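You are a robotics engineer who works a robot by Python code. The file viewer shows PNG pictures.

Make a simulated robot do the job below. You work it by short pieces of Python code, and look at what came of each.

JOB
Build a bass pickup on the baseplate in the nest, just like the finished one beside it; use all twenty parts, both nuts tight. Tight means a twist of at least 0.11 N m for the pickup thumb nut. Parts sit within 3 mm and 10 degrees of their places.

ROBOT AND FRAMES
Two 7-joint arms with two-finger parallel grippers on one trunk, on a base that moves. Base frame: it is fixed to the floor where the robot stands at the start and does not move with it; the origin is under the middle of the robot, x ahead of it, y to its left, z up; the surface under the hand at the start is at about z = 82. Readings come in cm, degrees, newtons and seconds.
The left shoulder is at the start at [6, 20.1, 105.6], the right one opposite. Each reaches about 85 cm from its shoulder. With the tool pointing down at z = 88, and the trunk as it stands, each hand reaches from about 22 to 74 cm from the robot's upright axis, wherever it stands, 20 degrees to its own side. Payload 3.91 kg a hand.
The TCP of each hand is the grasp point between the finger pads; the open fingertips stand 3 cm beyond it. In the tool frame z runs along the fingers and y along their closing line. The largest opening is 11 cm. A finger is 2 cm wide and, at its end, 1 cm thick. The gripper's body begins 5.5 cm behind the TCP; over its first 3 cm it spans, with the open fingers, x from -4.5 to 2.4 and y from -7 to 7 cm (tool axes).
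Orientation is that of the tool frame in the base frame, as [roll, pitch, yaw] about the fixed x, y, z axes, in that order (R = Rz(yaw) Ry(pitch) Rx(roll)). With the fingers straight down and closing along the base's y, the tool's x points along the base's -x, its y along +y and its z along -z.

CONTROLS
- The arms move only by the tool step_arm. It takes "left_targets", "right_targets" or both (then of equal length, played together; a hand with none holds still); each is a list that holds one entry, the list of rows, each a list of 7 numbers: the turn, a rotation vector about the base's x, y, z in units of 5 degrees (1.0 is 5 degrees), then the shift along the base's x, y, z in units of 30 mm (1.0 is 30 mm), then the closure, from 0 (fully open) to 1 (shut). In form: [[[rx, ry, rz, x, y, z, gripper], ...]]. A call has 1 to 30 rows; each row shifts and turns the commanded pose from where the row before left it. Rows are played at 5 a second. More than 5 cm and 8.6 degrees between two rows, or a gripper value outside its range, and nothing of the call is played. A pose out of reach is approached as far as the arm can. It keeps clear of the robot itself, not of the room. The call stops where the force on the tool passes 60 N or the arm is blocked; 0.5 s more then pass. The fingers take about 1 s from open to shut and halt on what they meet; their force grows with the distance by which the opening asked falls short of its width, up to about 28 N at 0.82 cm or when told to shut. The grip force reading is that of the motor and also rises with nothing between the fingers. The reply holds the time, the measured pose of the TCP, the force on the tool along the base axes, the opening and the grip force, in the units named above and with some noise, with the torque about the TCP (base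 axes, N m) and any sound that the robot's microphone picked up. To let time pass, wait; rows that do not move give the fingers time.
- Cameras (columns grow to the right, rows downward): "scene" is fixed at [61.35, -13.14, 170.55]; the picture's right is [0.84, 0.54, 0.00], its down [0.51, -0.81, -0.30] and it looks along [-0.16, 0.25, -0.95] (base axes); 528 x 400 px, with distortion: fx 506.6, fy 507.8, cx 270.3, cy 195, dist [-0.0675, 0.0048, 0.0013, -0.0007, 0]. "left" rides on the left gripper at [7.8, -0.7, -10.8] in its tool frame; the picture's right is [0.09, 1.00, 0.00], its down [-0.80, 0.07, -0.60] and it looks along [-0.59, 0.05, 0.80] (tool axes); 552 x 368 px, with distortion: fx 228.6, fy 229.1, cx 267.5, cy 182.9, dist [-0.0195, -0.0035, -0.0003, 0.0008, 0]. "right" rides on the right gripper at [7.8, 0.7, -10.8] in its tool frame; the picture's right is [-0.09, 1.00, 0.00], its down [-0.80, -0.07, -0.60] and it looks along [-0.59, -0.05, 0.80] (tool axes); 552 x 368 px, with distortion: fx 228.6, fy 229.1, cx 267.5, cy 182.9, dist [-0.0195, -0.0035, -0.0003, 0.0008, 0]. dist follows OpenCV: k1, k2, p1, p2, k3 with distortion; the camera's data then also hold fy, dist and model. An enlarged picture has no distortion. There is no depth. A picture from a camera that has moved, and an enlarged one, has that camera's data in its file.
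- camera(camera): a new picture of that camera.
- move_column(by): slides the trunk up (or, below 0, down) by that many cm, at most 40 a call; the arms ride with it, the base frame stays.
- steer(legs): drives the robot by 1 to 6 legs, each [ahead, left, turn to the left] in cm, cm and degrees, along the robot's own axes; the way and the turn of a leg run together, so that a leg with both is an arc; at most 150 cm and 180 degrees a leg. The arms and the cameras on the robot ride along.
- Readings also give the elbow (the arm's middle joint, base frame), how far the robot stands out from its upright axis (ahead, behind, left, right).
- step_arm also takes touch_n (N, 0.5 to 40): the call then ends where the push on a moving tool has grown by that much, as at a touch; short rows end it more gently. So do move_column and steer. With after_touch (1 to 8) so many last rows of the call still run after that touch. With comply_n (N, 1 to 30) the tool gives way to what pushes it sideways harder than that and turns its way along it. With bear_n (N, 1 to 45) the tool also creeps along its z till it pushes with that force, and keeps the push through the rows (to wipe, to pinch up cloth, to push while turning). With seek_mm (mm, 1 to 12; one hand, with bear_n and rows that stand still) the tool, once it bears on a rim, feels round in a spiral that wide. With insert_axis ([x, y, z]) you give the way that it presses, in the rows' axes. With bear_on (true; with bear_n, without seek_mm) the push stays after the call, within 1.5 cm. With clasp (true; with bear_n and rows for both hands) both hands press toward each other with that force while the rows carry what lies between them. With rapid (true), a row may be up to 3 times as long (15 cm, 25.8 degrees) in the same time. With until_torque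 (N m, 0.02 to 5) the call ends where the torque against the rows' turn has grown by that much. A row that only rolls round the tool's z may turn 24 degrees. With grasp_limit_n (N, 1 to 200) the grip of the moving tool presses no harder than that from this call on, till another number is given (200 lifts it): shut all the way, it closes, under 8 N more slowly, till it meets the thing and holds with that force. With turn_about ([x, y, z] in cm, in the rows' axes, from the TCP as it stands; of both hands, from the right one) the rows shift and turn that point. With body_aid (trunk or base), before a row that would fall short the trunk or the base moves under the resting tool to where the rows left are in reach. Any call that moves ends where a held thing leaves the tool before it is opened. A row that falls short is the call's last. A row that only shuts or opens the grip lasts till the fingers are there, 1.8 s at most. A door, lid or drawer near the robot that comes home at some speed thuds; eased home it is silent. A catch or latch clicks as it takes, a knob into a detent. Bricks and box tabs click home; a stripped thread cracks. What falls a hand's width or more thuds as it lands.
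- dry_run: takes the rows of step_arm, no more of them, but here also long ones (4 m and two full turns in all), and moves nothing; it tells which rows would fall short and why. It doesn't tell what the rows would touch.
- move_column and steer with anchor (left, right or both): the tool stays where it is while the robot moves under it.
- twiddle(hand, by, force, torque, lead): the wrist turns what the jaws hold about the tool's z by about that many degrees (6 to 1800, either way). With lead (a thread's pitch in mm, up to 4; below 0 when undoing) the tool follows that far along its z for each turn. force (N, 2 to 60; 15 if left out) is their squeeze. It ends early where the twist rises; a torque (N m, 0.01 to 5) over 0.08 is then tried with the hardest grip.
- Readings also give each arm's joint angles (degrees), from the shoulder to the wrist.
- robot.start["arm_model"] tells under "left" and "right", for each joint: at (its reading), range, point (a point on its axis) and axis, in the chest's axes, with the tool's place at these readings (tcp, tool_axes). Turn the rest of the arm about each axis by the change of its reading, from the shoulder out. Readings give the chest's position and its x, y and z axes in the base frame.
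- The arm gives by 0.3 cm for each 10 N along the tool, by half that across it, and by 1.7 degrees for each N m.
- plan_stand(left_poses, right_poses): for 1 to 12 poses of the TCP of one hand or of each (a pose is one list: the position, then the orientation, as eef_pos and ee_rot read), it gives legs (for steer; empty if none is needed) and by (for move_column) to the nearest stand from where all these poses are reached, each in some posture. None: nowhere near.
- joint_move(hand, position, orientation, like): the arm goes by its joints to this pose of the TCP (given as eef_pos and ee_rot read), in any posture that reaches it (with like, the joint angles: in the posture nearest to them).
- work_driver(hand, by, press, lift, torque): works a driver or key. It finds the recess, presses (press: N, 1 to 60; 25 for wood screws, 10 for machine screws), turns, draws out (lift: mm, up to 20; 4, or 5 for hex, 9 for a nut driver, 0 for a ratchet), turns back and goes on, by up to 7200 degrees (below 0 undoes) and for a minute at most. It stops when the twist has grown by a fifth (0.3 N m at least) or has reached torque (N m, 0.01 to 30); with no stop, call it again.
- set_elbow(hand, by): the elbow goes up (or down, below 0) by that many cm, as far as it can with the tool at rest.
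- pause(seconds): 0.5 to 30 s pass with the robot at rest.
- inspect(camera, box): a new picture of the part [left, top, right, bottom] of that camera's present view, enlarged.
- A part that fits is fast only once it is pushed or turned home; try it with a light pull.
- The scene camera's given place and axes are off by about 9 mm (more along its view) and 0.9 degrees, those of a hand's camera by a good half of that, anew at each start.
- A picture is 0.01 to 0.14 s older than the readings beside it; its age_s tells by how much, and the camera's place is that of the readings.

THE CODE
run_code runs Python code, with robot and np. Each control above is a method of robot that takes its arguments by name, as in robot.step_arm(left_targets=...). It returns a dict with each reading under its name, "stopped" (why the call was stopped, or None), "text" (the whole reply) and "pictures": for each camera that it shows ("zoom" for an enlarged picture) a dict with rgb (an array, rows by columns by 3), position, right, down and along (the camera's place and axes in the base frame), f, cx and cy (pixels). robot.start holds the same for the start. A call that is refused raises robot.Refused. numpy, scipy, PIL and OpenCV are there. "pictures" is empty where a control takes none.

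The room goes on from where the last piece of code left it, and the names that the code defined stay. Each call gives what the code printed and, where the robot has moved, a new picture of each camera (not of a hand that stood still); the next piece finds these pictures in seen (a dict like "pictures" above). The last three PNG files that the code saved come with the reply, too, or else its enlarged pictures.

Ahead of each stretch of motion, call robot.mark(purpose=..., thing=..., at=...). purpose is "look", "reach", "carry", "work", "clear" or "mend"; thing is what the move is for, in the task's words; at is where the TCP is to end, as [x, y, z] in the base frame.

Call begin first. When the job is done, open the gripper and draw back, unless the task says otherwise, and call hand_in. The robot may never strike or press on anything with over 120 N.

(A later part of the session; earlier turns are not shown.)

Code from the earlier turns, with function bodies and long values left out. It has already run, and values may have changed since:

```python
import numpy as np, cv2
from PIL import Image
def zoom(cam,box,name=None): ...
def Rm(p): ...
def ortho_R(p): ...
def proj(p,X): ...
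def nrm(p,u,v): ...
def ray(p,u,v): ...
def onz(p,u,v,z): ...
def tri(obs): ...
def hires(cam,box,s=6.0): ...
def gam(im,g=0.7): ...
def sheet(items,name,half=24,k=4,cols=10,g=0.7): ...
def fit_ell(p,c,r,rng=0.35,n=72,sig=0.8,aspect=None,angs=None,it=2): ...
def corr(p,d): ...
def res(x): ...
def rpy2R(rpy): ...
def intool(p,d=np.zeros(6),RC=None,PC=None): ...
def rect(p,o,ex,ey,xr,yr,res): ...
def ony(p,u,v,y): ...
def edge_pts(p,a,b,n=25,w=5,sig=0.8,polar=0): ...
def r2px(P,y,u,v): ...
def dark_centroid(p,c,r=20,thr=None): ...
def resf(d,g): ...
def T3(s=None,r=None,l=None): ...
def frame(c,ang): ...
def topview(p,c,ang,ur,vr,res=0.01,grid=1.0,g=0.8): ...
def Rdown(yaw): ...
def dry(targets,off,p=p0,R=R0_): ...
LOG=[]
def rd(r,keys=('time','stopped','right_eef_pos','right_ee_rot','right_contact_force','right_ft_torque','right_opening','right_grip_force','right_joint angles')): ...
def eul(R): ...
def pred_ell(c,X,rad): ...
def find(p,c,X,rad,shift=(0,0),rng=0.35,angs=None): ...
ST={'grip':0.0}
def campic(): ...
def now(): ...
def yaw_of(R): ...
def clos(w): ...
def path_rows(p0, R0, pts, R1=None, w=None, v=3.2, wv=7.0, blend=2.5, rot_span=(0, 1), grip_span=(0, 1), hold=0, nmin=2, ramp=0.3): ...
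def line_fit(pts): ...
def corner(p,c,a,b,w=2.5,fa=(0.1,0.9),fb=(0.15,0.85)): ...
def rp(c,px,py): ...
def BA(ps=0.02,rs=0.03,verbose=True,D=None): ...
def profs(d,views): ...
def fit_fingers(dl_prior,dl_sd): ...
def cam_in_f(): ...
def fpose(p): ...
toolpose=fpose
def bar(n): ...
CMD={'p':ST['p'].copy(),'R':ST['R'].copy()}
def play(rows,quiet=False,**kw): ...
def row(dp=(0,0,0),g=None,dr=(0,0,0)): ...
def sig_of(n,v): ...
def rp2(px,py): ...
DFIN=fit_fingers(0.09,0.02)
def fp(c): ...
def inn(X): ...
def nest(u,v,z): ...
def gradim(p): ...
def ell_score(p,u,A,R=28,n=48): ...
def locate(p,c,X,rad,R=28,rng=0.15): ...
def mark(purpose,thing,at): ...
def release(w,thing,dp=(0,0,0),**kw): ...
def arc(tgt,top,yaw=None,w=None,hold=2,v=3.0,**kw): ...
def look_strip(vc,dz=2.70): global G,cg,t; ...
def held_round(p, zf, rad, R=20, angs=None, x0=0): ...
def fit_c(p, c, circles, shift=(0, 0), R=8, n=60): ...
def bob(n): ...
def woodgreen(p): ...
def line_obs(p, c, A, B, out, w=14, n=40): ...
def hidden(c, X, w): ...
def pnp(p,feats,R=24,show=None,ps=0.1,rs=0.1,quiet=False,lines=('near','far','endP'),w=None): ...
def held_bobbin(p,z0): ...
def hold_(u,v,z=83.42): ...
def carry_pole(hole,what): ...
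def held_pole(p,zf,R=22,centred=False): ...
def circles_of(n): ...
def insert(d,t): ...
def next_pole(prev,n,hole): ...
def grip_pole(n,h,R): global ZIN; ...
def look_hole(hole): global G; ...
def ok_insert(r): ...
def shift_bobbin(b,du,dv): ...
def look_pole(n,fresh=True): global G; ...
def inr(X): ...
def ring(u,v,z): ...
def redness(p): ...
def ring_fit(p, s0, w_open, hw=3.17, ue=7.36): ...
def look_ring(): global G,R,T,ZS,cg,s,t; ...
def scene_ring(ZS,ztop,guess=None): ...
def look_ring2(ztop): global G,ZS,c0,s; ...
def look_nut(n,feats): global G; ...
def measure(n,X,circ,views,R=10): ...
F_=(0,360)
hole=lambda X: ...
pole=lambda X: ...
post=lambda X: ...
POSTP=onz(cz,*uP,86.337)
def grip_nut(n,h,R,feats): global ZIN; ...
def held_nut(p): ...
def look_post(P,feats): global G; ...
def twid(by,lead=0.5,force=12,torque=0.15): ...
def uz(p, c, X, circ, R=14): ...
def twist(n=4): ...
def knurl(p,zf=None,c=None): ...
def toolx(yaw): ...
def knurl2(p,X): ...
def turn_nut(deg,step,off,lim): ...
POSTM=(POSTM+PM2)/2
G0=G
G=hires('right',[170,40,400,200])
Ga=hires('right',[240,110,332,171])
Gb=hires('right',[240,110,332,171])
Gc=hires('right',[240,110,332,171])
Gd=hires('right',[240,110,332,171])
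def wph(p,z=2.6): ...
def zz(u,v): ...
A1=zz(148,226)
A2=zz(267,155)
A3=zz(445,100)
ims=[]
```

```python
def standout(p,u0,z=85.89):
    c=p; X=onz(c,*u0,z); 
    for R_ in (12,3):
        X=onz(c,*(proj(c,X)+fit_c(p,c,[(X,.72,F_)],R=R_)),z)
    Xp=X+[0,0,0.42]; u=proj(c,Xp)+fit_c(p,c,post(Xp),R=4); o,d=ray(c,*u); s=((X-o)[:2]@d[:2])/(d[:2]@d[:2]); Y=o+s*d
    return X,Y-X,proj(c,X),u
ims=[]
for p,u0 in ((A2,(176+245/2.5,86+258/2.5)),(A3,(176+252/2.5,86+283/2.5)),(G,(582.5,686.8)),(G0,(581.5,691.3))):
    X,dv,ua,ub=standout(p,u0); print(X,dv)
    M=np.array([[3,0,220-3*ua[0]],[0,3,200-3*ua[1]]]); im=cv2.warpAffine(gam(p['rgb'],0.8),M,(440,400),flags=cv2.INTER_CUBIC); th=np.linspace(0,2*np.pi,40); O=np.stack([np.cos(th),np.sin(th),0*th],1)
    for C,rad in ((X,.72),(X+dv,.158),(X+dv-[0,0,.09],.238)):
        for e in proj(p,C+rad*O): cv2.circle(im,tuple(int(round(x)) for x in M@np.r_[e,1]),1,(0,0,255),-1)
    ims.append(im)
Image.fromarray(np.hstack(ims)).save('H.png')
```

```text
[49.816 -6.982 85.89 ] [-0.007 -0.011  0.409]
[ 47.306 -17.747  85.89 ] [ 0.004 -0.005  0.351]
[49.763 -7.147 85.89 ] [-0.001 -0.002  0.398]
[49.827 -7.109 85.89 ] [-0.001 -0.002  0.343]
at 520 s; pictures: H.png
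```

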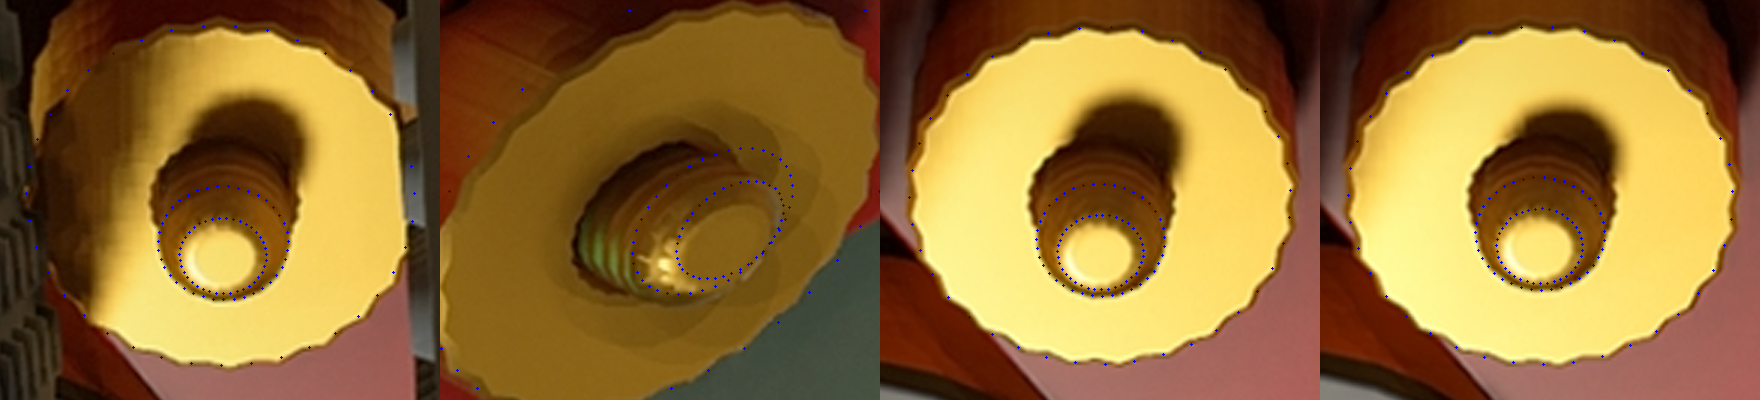

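```python
print(standout(A3,(176+252/2.5,86+283/2.5),z=84.9)[1])
mark('work','second thumb nut',CMD['p'])
y0=yaw_of(CMD['R']); P0=CMD['p'].copy(); 
play([row(g=clos(2.1))])
r=play(path_rows(CMD['p'],CMD['R'],[P0],Rdown(y0+60),wv=8,ramp=0.3),until_torque=0.03)
if r['stopped']:
    play(path_rows(CMD['p'],CMD['R'],[P0],Rdown(y0+60),wv=8,ramp=0.3))
play([row(g=1),row(g=1)],grasp_limit_n=200)
Ga=hires('right',[240,110,332,171]); print(wph(Ga))
r=play([row(dr=(0,0,-23.5))]*2+[row(dr=(0,0,-5.5))],until_torque=0.14)
Gb=hires('right',[240,110,332,171]); print(wph(Gb))
Image.fromarray(np.hstack([gam(Ga['rgb'],0.6)[:366,:550],gam(Gb['rgb'],0.6)[:366,:550]])).save('G.png')
```

```text
[-0.012  0.016  0.392]
t=521.1 n=1 stop=None pos=[49.805 -6.824 88.514] rot=[-179.692    0.243  -27.49 ] e=[ 0.081  0.166 -0.122] er=[0.035 0.132 0.281]
   F=[-0.1, -0.3, 0.5] T=[-0.02, 0.02, 0.01] open=2.05 gf=0.1
   {'left_mean force': [0.04, 0.05, 0.07], 'right_mean force': [0.03, -0.97, 0.97]}
t=523.8 n=11 stop=None pos=[49.549 -6.797 88.551] rot=[179.936  -0.037  32.397] e=[-0.175  0.193 -0.085] er=[-0.034 -0.065  0.169]
   F=[-0.7, -0.6, 0.7] T=[0.0, -0.01, 0.01] open=2.05 gf=0.0
t=524.7 n=2 stop=None pos=[49.57  -6.835 88.6  ] rot=[179.961   0.024  32.448] e=[-0.154  0.154 -0.037] er=[-0.046 -0.001  0.219]
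   F=[-0.1, -0.8, 0.3] T=[0.01, 0.01, 0.03] open=1.36 gf=28.6
   {'left_mean force': [0.22, 0.12, -0.01], 'right_mean force': [0.33, -0.14, 0.04]}
((array([1.6, 5.4]), array([0.004, 0.004]), array([-0.03, -0.02,  2.6 ])), np.float64(32.45), array([14.2,  3. ]))
t=526.0 n=3 stop=None pos=[49.677 -6.969 88.622] rot=[179.434  -0.212 -19.817] e=[-0.046  0.021 -0.014] er=[-0.605 -0.005  0.454]
   F=[0.8, -1.9, 2.0] T=[-0.04, -0.01, 0.12] open=1.36 gf=27.7
((array([12.5, 13.7]), array([0.004, 0.005]), array([-0.05, -0.  ,  2.6 ])), np.float64(-19.82), array([2.3, 3.5]))
at 526 s; pictures: scene, right, G.png
```

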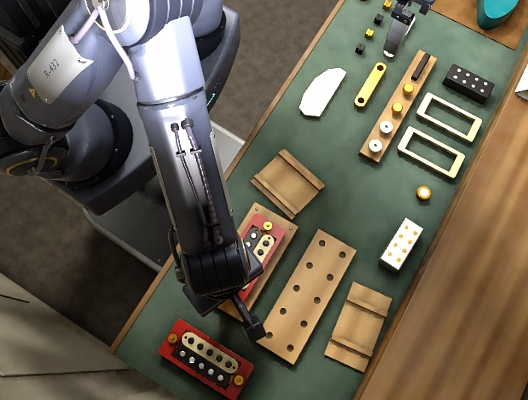

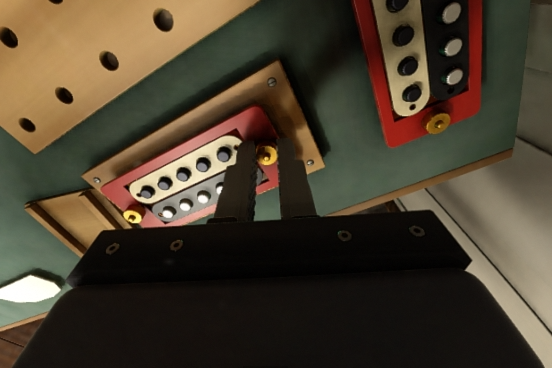

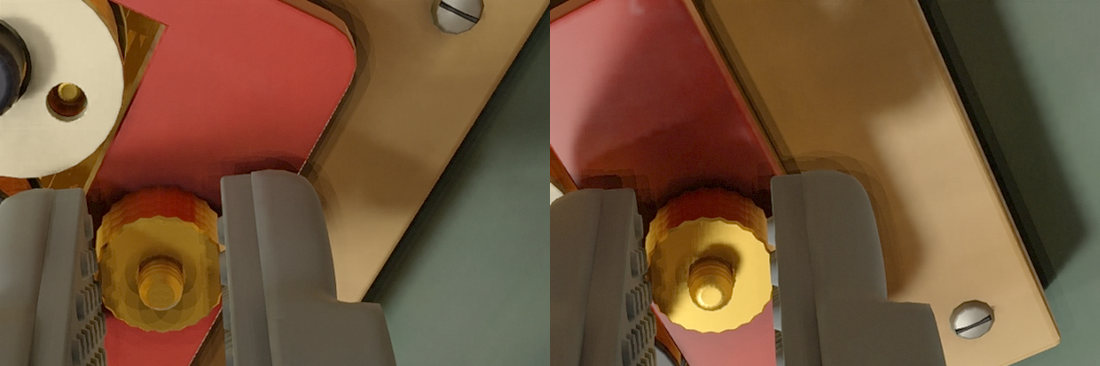

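```python
tgt=CMD['p']+(POSTP-POSTM); tgt[2]=89.35
rows0=[row(g=clos(2.3))]
ST['grip']=clos(2.3)
rows=arc(tgt,90.3,50,blend=1.2,v=2.6,hold=2,wv=8,rot_span=(0.1,0.92),ramp=0.2)
test=rows0+rows+[row((0,0,-0.7))]+[row(dr=(0,0,-7.5))]*7
dr=robot.dry_run(right_targets=[test]); print(len(test),dr['text'][:600])
print(tgt)
```

```text
24 every row is in reach
[49.215  5.541 89.35 ]
at 526 s; pictures: scene
```

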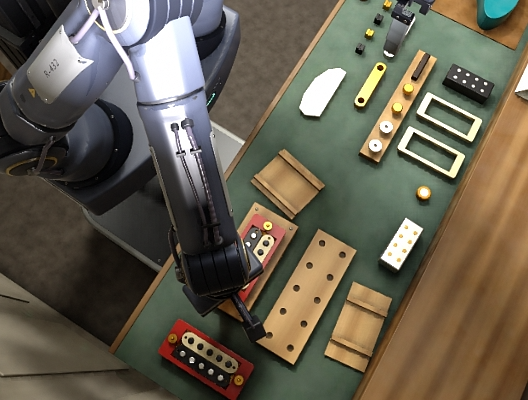

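```python
mark('reach','first thumb nut',[tgt[0],tgt[1],88.6])
play(rows0+rows)
G=hires('right',[170,40,400,200])
try:
    cg=pnp(G,['sA','sB'])
except Exception as e:
    print('pnp',e); cg=G
t,R=fp(cg); print(inn(t),eul(R),inn(POSTP))
print('post',uz(G,cg,POSTP,post)); XN=np.r_[POSTP[:2],85.89]
print('nut',uz(G,cg,XN,lambda X:[(X,.72,F_)]))
u=proj(cg,XN).astype(int); im=gam(G['rgb'],0.6).copy(); th=np.linspace(0,2*np.pi,40); O=np.stack([np.cos(th),np.sin(th),0*th],1)
for e in proj(cg,XN+.72*O): cv2.circle(im,(int(round(e[0])),int(round(e[1]))),1,(0,255,0),-1)
Image.fromarray(im[max(u[1]-330,0):u[1]+220,u[0]-330:u[0]+330]).save('G.png')
```

```text
t=529.8 n=16 stop=None pos=[49.056  5.796 89.138] rot=[179.863  -0.051  50.308] e=[-0.159  0.254 -0.212] er=[-0.049 -0.138  0.307]
   F=[0.1, -0.4, -0.3] T=[0.01, 0.02, -0.02] open=2.25 gf=0.1
   {'left_mean force': [0.14, 0.18, -0.17], 'right_mean force': [0.21, 0.3, -0.3]}
pnp [ 0.17  0.14  0.28 -0.02 -0.    0.04] {'sA': (-4.3, -3.6), 'sB': (-1.3, -5.6)} {'near': (9, 0.1, 0.4), 'far': (5, 0.0, 0.2), 'endP': (10, -0.5, 0.1)}
[ 6.217  0.074 89.003] [179.844  -0.025  50.279] [ 6.258  0.038 86.337]
post [ 6.266  0.031 86.337]
nut [ 6.262  0.035 85.961]
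at 530 s; pictures: scene, right, G.png
```

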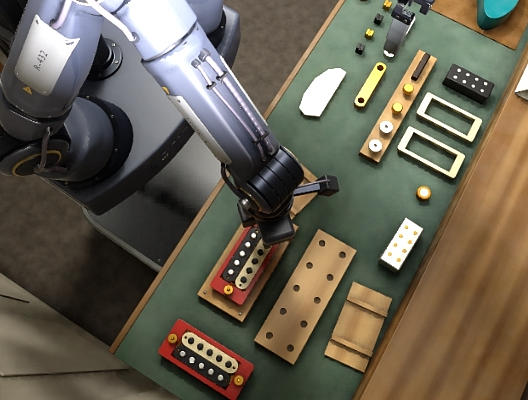

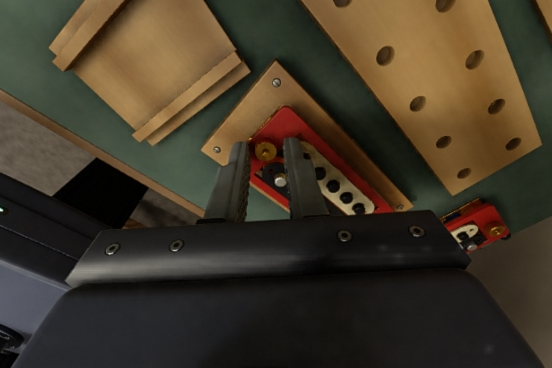

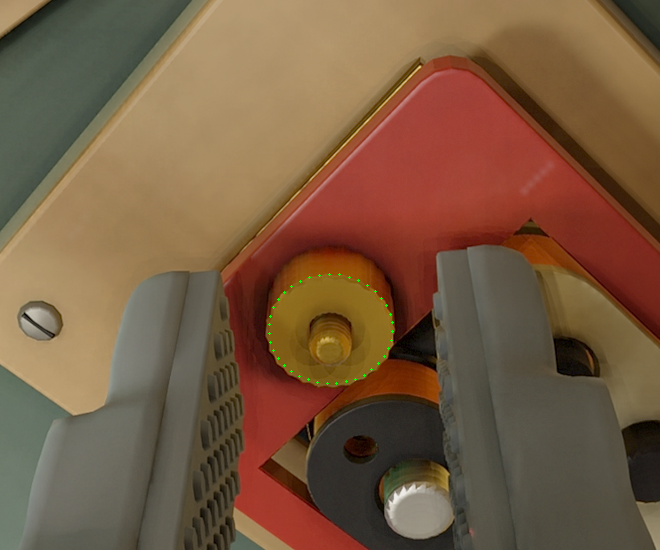

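```python
dp=np.r_[POSTP[:2]-t[:2],88.5-t[2]]; print(dp)
play([row(dp*0.6),row(dp*0.4),row(g=1),row(g=1)],grasp_limit_n=200)
Ga=hires('right',[240,110,332,171]); print(wph(Ga))
F=np.array(LOG[-1]['right_mean force'])
if 1.25<LOG[-1]['right_opening']<1.5 and np.linalg.norm(F)<5:
    mark('work','first thumb nut',CMD['p'])
    r=play([row(dr=(0,0,-17.5))]*3,until_torque=0.12)
    Gb=hires('right',[240,110,332,171]); print(wph(Gb))
    Image.fromarray(np.hstack([gam(Ga['rgb'],0.6)[:366,:550],gam(Gb['rgb'],0.6)[:366,:550]])).save('G.png')
```

```text
[-0.037  0.039 -0.503]
t=531.4 n=4 stop=None pos=[49.036  5.774 88.77 ] rot=[-179.881    0.085   50.236] e=[-0.142  0.193 -0.077] er=[0.011 0.146 0.236]
   F=[-1.8, 1.7, 0.7] T=[0.05, 0.03, -0.02] open=1.38 gf=28.4
   {'left_mean force': [-0.04, -0.54, 0.19], 'right_mean force': [-2.05, 1.57, 0.32]}
((array([0.3, 3.6]), array([0.004, 0.003]), array([-0.04, -0.01,  2.6 ])), np.float64(50.24), array([10.1, 13.4]))
t=532.8 n=3 stop=None pos=[49.163  5.58  88.646] rot=[179.695   0.092  -2.386] e=[-0.016 -0.001 -0.201] er=[-0.301  0.105  0.114]
   F=[0.7, -2.3, -0.1] T=[-0.03, -0.01, 0.04] open=1.37 gf=28.2
((array([ 7.9, 11.3]), array([0.005, 0.005]), array([-0.06, -0.01,  2.6 ])), np.float64(-2.39), array([10.3, 13.7]))
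at 533 s; pictures: scene, right, G.png
```

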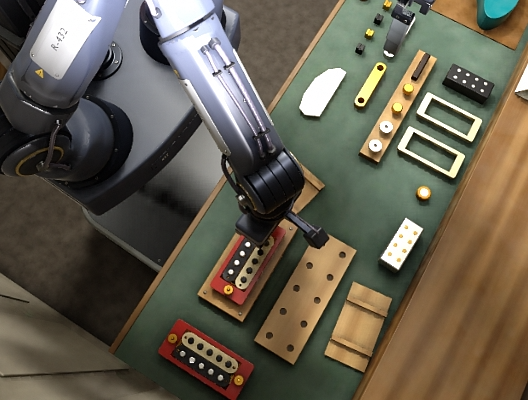

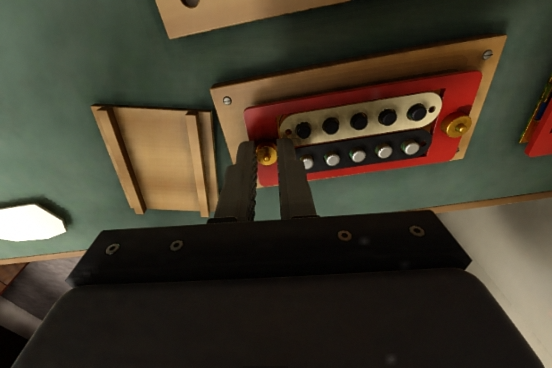

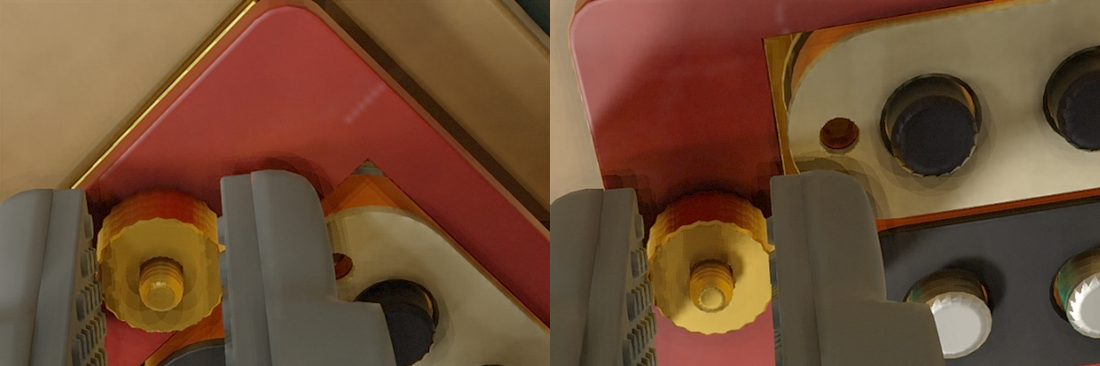

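```python
print(LOG[-1]['right_joint angles'])
b=twist(4)
dr=robot.dry_run(right_targets=[[row(dr=(0,0,-3))]*14]); print(dr['text'][:300])
r=play([row(dr=(0,0,-3))]*14,until_torque=0.115)
Gc=hires('right',[240,110,332,171]); print(wph(Gc)); print(r['right_joint angles'])
```

```text
[-65.1, 61.4, -64.0, 111.9, 46.6, 48.2, 162.2]
Tz [0.03 0.04 0.06 0.05] [-0.1   -0.01   0.045] F [ 0.495 -2.97   0.77 ]
right hand would fall short: row 12, 13, 14 (row 12: joint 7 at its end (1 is at the shoulder); short by 0.0 cm and 3.0 degrees; another posture of the arm reaches the last pose; with body_aid the robot looks for a place from which the rows are in reach)
t=537.7 n=14 stop=None pos=[49.176  5.582 88.89 ] rot=[179.574  -0.237 -33.48 ] e=[-0.002  0.001  0.043] er=[-0.48   0.084 11.019]
   F=[-2.1, -6.8, 4.5] T=[-0.18, 0.06, 0.04] open=0.37 gf=28.1
   {'right hand out of reach, approached as far as the arm can': 'row 13 (row 13: joint 7 at its end (1 is at the shoulder); short by 0.0 cm and 3.0 degrees)'}
((array([2.3, 0.5]), array([0.001, 0.003]), array([ 0.18, -0.05,  2.6 ])), np.float64(-33.48), array([5.8, 4. ]))
[-68.6, 114.3, -108.7, 112.1, 90.5, 102.3, 172.5]
at 538 s; pictures: scene, right, 1454_zoom.png
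```

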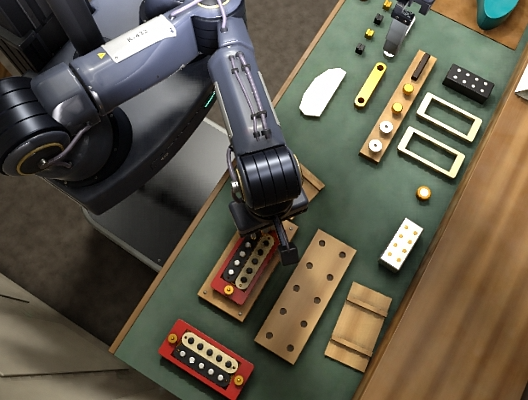

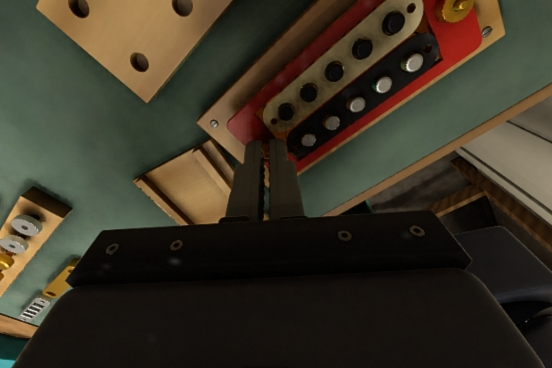

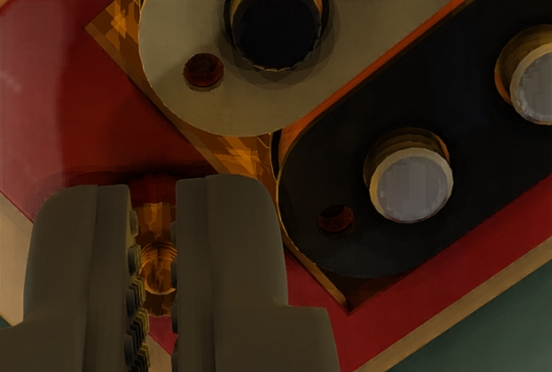

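```python
print(LOG[-1]['right_elbow'],LOG[-1]['left_elbow'],LOG[-1]['chest position'])
mark('mend','first thumb nut',[CMD['p'][0],CMD['p'][1],90.0])
r=play([row(g=clos(2.3))])
CMD['p'],CMD['R']=now()
P1=CMD['p'].copy(); P1[2]=90.1
rows=path_rows(CMD['p'],CMD['R'],[P1],Rdown(100),wv=8,ramp=0.15,rot_span=(0.0,1.0))
# lift first, in the opening rows of the turn
A=np.array(rows); dz=A[:,5].sum(); A[:,5]=0; A[:3,5]=dz/3
dr=robot.dry_run(right_targets=[A.tolist()]); print(len(A),dr['text'][:300])
if 'every row' in dr['text']:
    r=play(A.tolist()+[row()]*2); print(r['right_joint angles'],r['right_elbow'])
```

```text
[26.01, 25.48, 102.41] [22.66, 43.7, 137.02] [8.66, 14.06, 105.7]
t=539.5 n=1 stop=None pos=[49.174  5.636 88.918] rot=[179.362  -0.307 -33.339] e=[-0.005  0.055  0.071] er=[-0.69   0.162 11.159]
   F=[0.4, -0.5, 0.5] T=[0.0, 0.0, -0.02] open=2.29 gf=0.0
   {'left_mean force': [-0.04, -0.14, -0.08], 'right_mean force': [-0.11, -1.12, -0.41]}
20 every row is in reach
t=544.0 n=22 stop=None pos=[49.169  5.773 89.97 ] rot=[-179.428    0.044  100.03 ] e=[-0.004  0.137 -0.13 ] er=[-0.142  0.555  0.03 ]
   F=[-0.4, -0.2, 0.9] T=[0.01, -0.01, 0.02] open=2.29 gf=0.2
   {'left_mean force': [0.17, 0.14, -0.18], 'right_mean force': [-0.13, -0.25, 0.06]}
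[-72.2, 92.4, -92.5, 111.3, 75.3, 81.0, 41.9] [24.89, 24.54, 115.36]
at 544 s; pictures: scene, right
```

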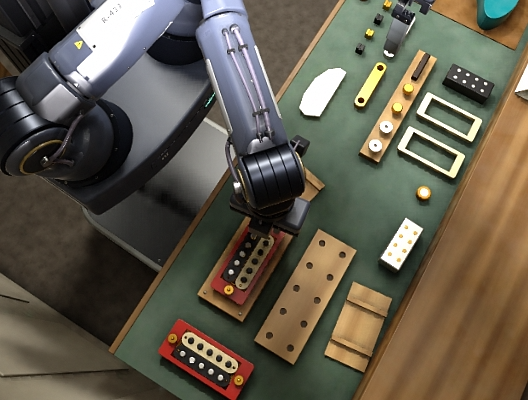

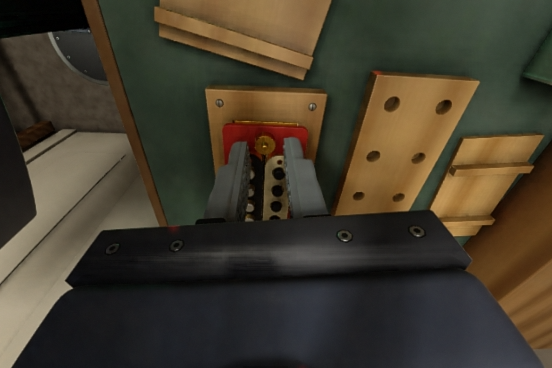

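```python
r=robot.set_elbow(hand='right',by=14); LOG.append(r); print(r['stopped'],r['right_joint angles'],r['right_elbow'],r['right_eef_pos'],r['right_ee_rot'])
ST['p'],ST['R']=now()
def over_nut(P,feats):
    global G,cg
    G=hires('right',[170,40,400,200]); cg=pnp(G,feats); t,R=fp(cg); XN=np.r_[P[:2],85.93]
    print('tcp',inn(t),eul(R),'post',uz(G,cg,P,post),'nut',uz(G,cg,XN,lambda X:[(X,.72,F_)]))
    u=proj(cg,XN).astype(int); im=gam(G['rgb'],0.6).copy(); th=np.linspace(0,2*np.pi,40); O=np.stack([np.cos(th),np.sin(th),0*th],1)
    for e in proj(cg,XN+.72*O): cv2.circle(im,(int(round(e[0])),int(round(e[1]))),1,(0,255,0),-1)
    Image.fromarray(im[max(u[1]-330,0):u[1]+260,u[0]-380:u[0]+380]).save('G.png'); return t,R
t,R=over_nut(POSTP,['sA','sB'])
```

```text
None [-67.5, 64.0, -68.7, 111.3, 49.7, 53.2, 57.4] [26.0, 15.05, 129.44] [49.07, 5.61, 89.92] [-179.4, 0.0, 100.1]
pnp [-0.06  0.08  0.13 -0.02 -0.02 -0.01] {'sA': (1.5, 0.9), 'sB': (1.2, -0.1)} {'near': (15, -0.0, 0.1), 'far': (9, 0.3, 0.3)}
tcp [ 6.338  0.24  89.915] [-179.459   -0.026   99.967] post [ 6.258  0.049 86.274] nut [ 6.258  0.055 85.838]
at 545 s; pictures: scene, G.png
```

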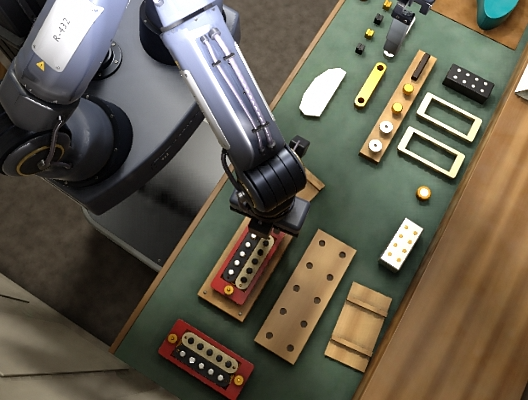

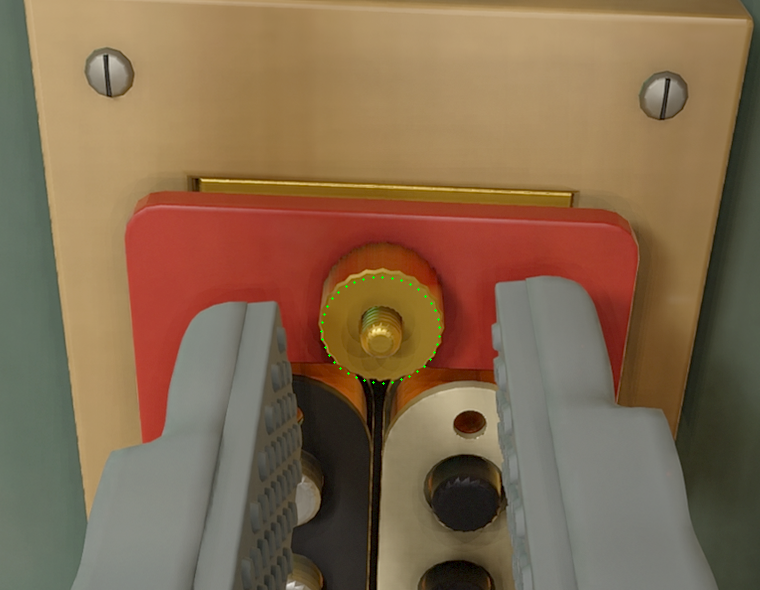

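```python
q=t+R@np.array([0,0,2.55]); dp=np.r_[POSTP[:2]-q[:2],88.45-(t[2]+0.06)]; print(dp)
mark('reach','first thumb nut',CMD['p']+dp)
a=dp.copy(); a[2]*=0.4; b=np.array([0,0,dp[2]*0.4]); c_=np.array([0,0,dp[2]*0.2])
play([row(a),row(b),row(c_),row(g=1),row(g=1)],grasp_limit_n=200)
Ga=hires('right',[240,110,332,171]); print(wph(Ga))
b0=twist(4)
rows=[row(dr=(0,0,-3))]*20
dr=robot.dry_run(right_targets=[rows]); print(dr['text'][:200])
if 1.25<LOG[-1]['right_opening']<1.5 and np.linalg.norm(LOG[-1]['right_mean force'])<5 and 'every row' in dr['text']:
    mark('work','first thumb nut',CMD['p'])
    r=play(rows,until_torque=0.12)
    Gb=hires('right',[240,110,332,171]); print(wph(Gb),r['right_joint angles'])
    Image.fromarray(np.hstack([gam(Ga['rgb'],0.6)[:366,:550],gam(Gb['rgb'],0.6)[:366,:550]])).save('G.png')
```

```text
[-0.174 -0.086 -1.525]
t=546.9 n=5 stop=None pos=[48.92   5.701 88.374] rot=[-179.309    0.135   99.95 ] e=[-0.08   0.151 -0.201] er=[-0.252  0.657 -0.051]
   F=[0.4, -0.1, -0.2] T=[0.0, -0.04, -0.01] open=1.36 gf=28.2
   {'left_mean force': [0.07, -0.51, 0.1], 'right_mean force': [-0.02, -0.22, 0.07]}
((array([6.5, 7.3]), array([0.004, 0.005]), array([-0.06, -0.01,  2.6 ])), np.float64(99.95), array([11.5, 12.3]))
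Tz [-0.04 -0.02 -0.01 -0.02] [ 0.02  -0.013 -0.022] F [-0.025  0.205  0.025]
every row is in reach
t=550.4 n=20 stop=stopped in row 4 (right hand): the torque grew by the amount asked; the commanded pose is now the measured one pos=[48.925  5.453 88.477] rot=[-179.416    0.384   90.064] e=[-0.075 -0.097 -0.099] er=[-0.105  0.714 50.061]
   F=[-0.9, -0.7, 1.1] T=[0.01, -0.02, -0.08] open=1.35 gf=28.2
   {'stopped in row 4 (right hand)': 'the torque grew by the amount asked; the commanded pose is now the measured one'}
((array([11.2, 12.2]), array([0.004, 0.006]), array([ 0.  , -0.02,  2.6 ])), np.float64(90.06), array([11.1, 12.1])) [-66.8, 66.5, -68.3, 112.1, 53.1, 52.3, 64.7]
at 550 s; pictures: scene, right, G.png
```

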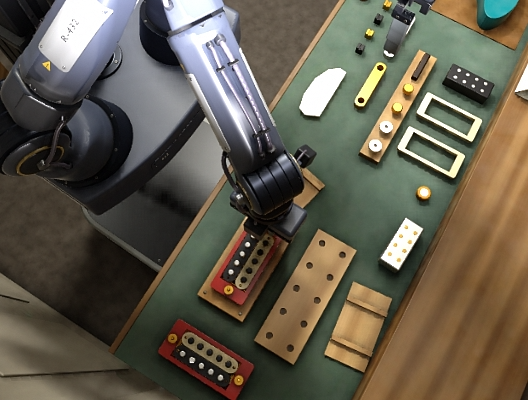

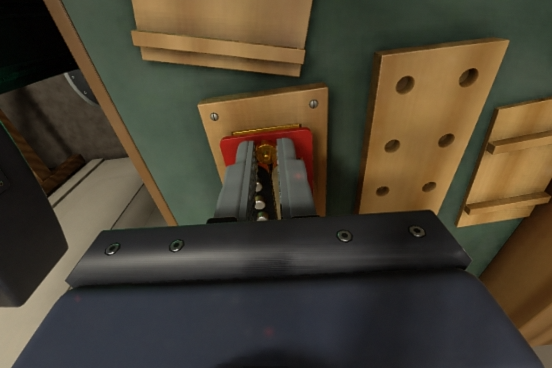

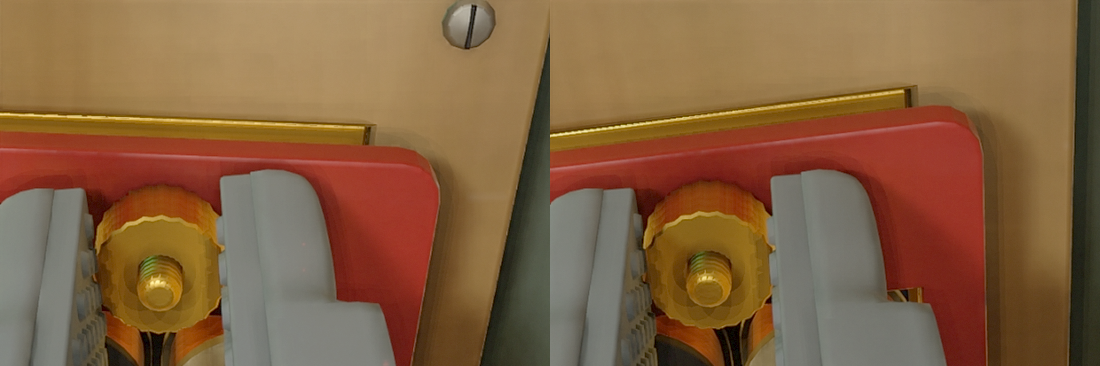

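```python
rows=[row(dr=(0,0,-3))]*2+[row(dr=(0,0,-7))]*5
dr=robot.dry_run(right_targets=[rows]); print(dr['text'][:200])
if 'every row' in dr['text']:
    r=play(rows,until_torque=0.35)
    Gc=hires('right',[240,110,332,171]); print(wph(Gc),r['right_joint angles'])
    Image.fromarray(np.hstack([gam(Gb['rgb'],0.6)[:366,:550],gam(Gc['rgb'],0.6)[:366,:550]])).save('G.png')
```

```text
every row is in reach
t=552.6 n=7 stop=None pos=[48.915  5.647 88.437] rot=[-179.417    0.241   49.219] e=[-0.01   0.194 -0.039] er=[ 0.107 -0.094  0.155]
   F=[0.4, -0.6, 1.4] T=[-0.04, -0.03, 0.06] open=1.35 gf=27.8
((array([1. , 2.5]), array([0.004, 0.004]), array([-0.01, -0.01,  2.6 ])), np.float64(49.22), array([11.8, 13.3])) [-68.9, 72.5, -74.0, 112.3, 60.6, 58.1, 100.2]
at 553 s; pictures: scene, right, G.png
```

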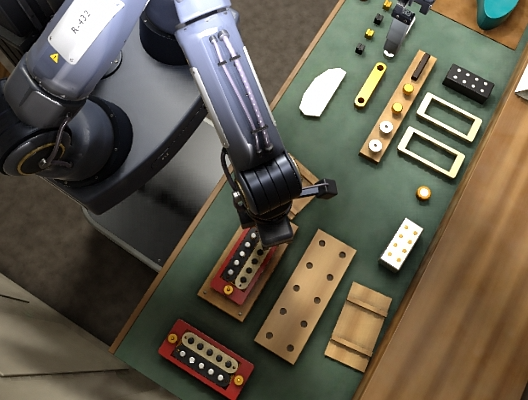

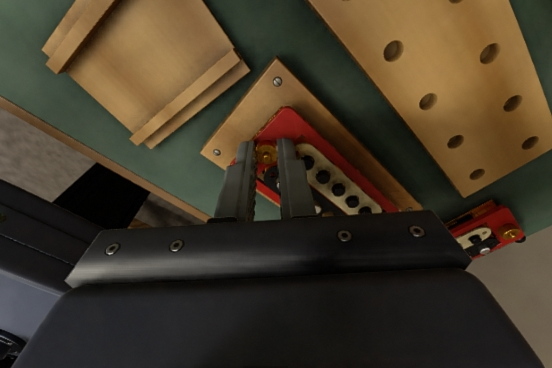

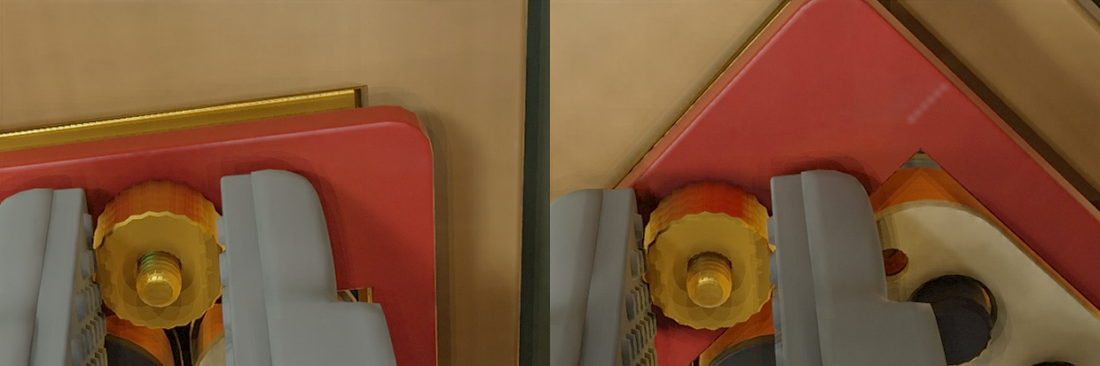

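```python
tgt=np.array([37.0,-12.0,102.0])
mark('clear','first thumb nut',tgt)
rows0=[row(g=clos(2.2))]
g_old=ST['grip']; ST['grip']=clos(2.2)
rows=path_rows(CMD['p'],CMD['R'],[[*CMD['p'][:2],96.0],tgt],Rdown(110),w=8.0,v=3.6,wv=7,blend=4,rot_span=(0.2,1.0),grip_span=(0.2,0.7),hold=1)
dr=robot.dry_run(right_targets=[rows0+rows]); print(len(rows),dr['text'][:200])
if 'every row' in dr['text']:
    r=play(rows0+rows); print(r['right_joint angles'],r['right_elbow'])
    ZF=hires('scene',[150,190,310,400]); Image.fromarray(gam(ZF['rgb'],0.75)).save('ZF.png')
else: ST['grip']=g_old
```

```text
16 every row is in reach
t=556.6 n=17 stop=None pos=[ 37.018 -12.081 102.001] rot=[179.771  -0.174 109.886] e=[ 0.018 -0.081  0.001] er=[ 0.242 -0.156 -0.114]
   F=[-0.1, 0.4, 0.4] T=[-0.02, 0.0, 0.02] open=7.97 gf=0.0
[-91.3, 34.1, -115.2, 128.4, 15.0, 59.0, 37.5] [14.46, 2.19, 138.39]
at 557 s; pictures: scene, right, ZF.png
```

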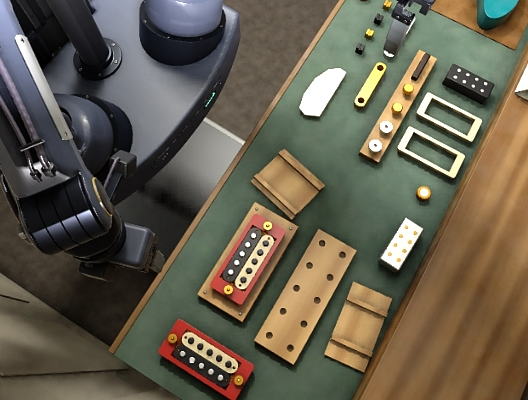

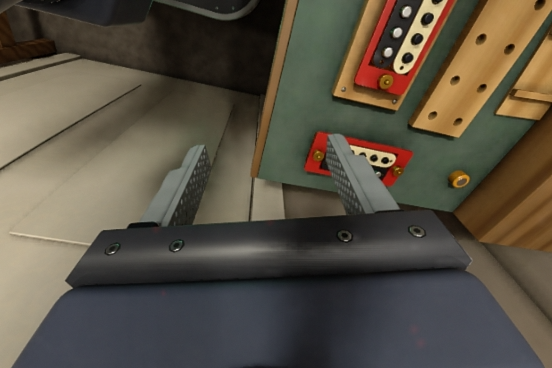

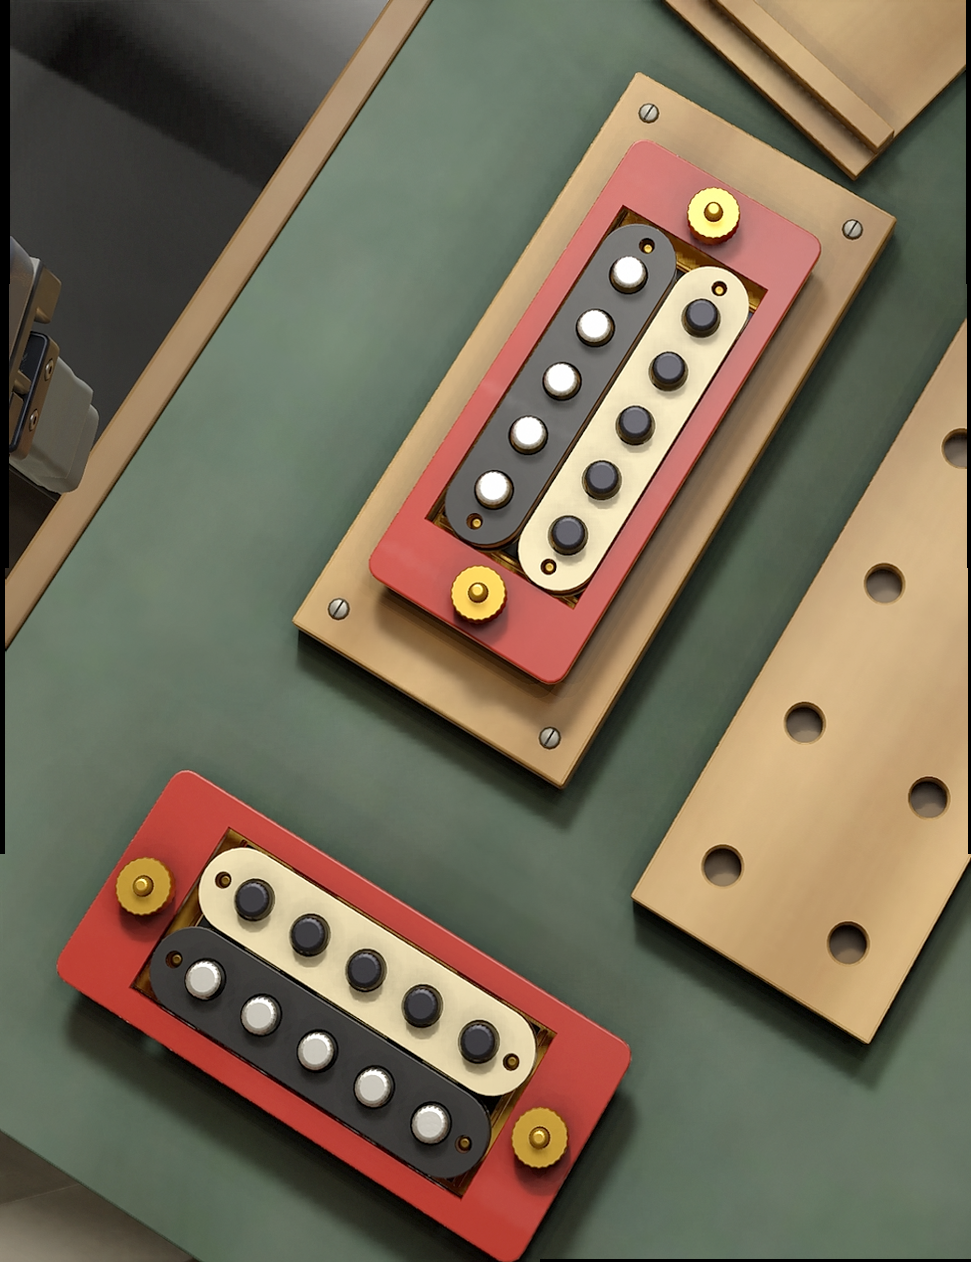

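```python
a=robot.start['pictures']['scene']['rgb']; b=robot.camera(camera='scene')['pictures']['scene']['rgb']
Image.fromarray(np.hstack([cv2.resize(x,None,fx=1.7,fy=1.7,interpolation=cv2.INTER_CUBIC) for x in (a,b)])).save('cmp.png')
E=hires('right',[330,0,460,115]); Image.fromarray(gam(E['rgb'],0.7)).save('E.png')
```

```text
at 557 s; pictures: cmp.png, E.png
```

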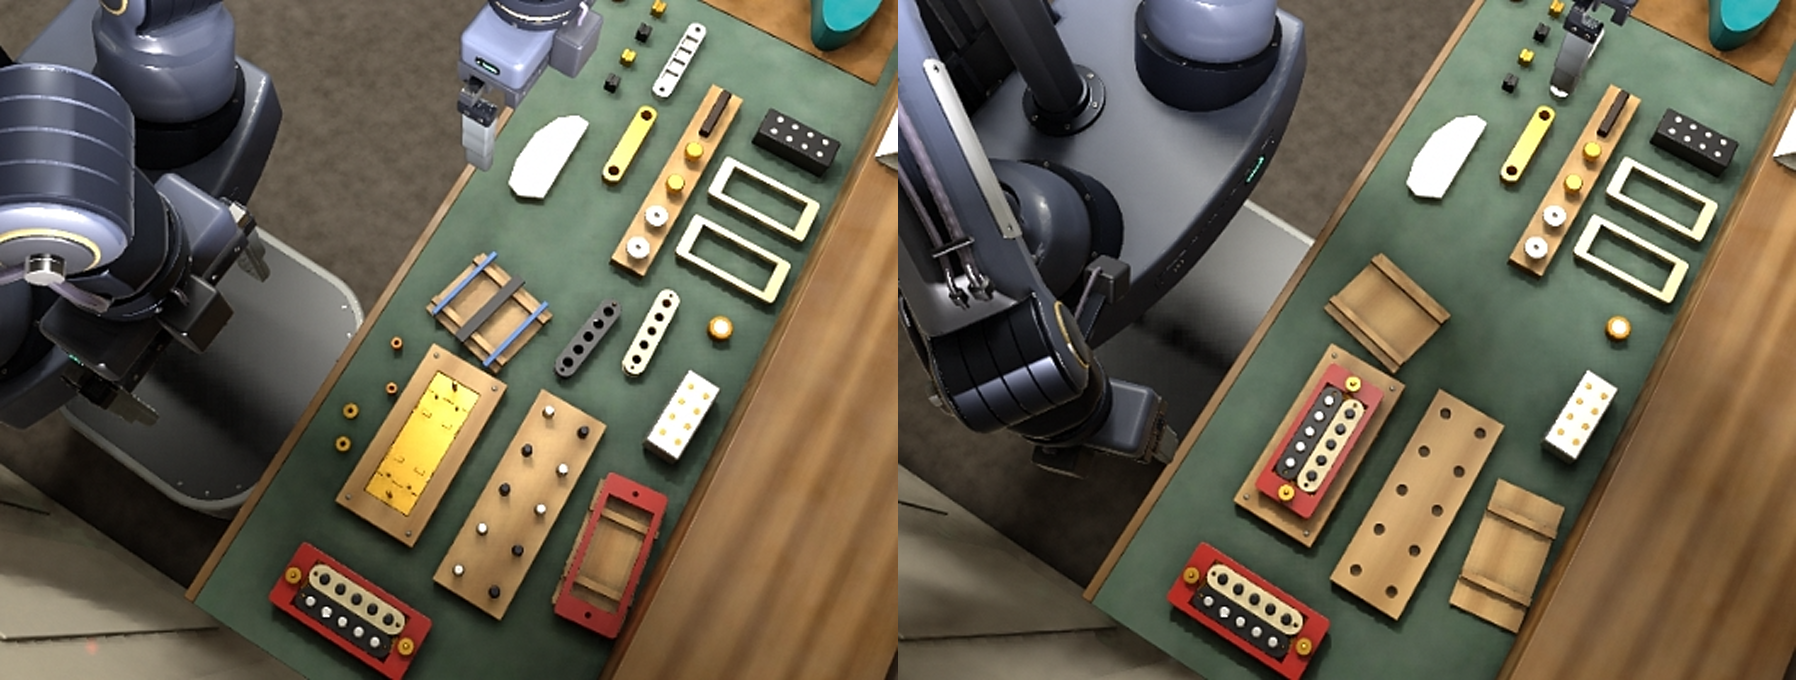

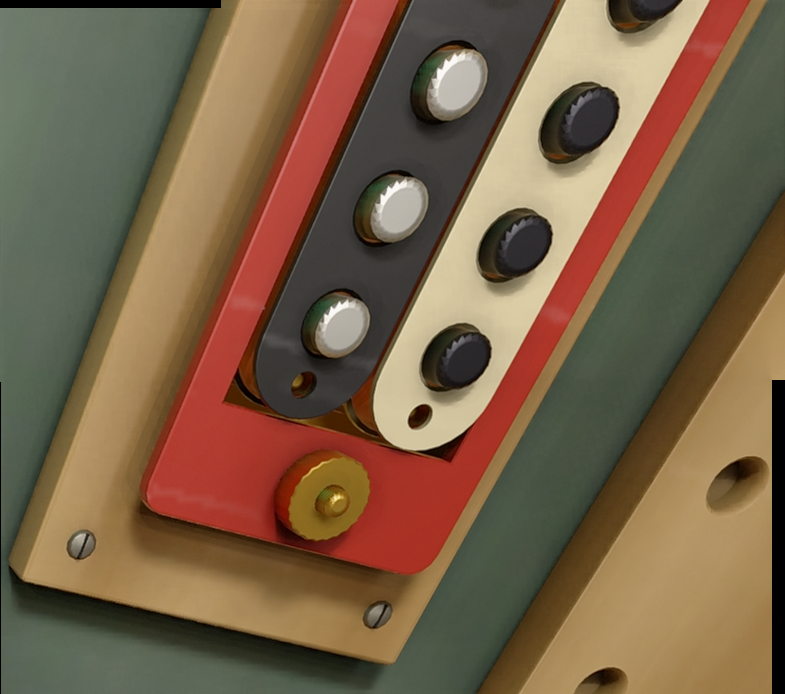

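Request:
hand_in()

```text
Handed in.
```

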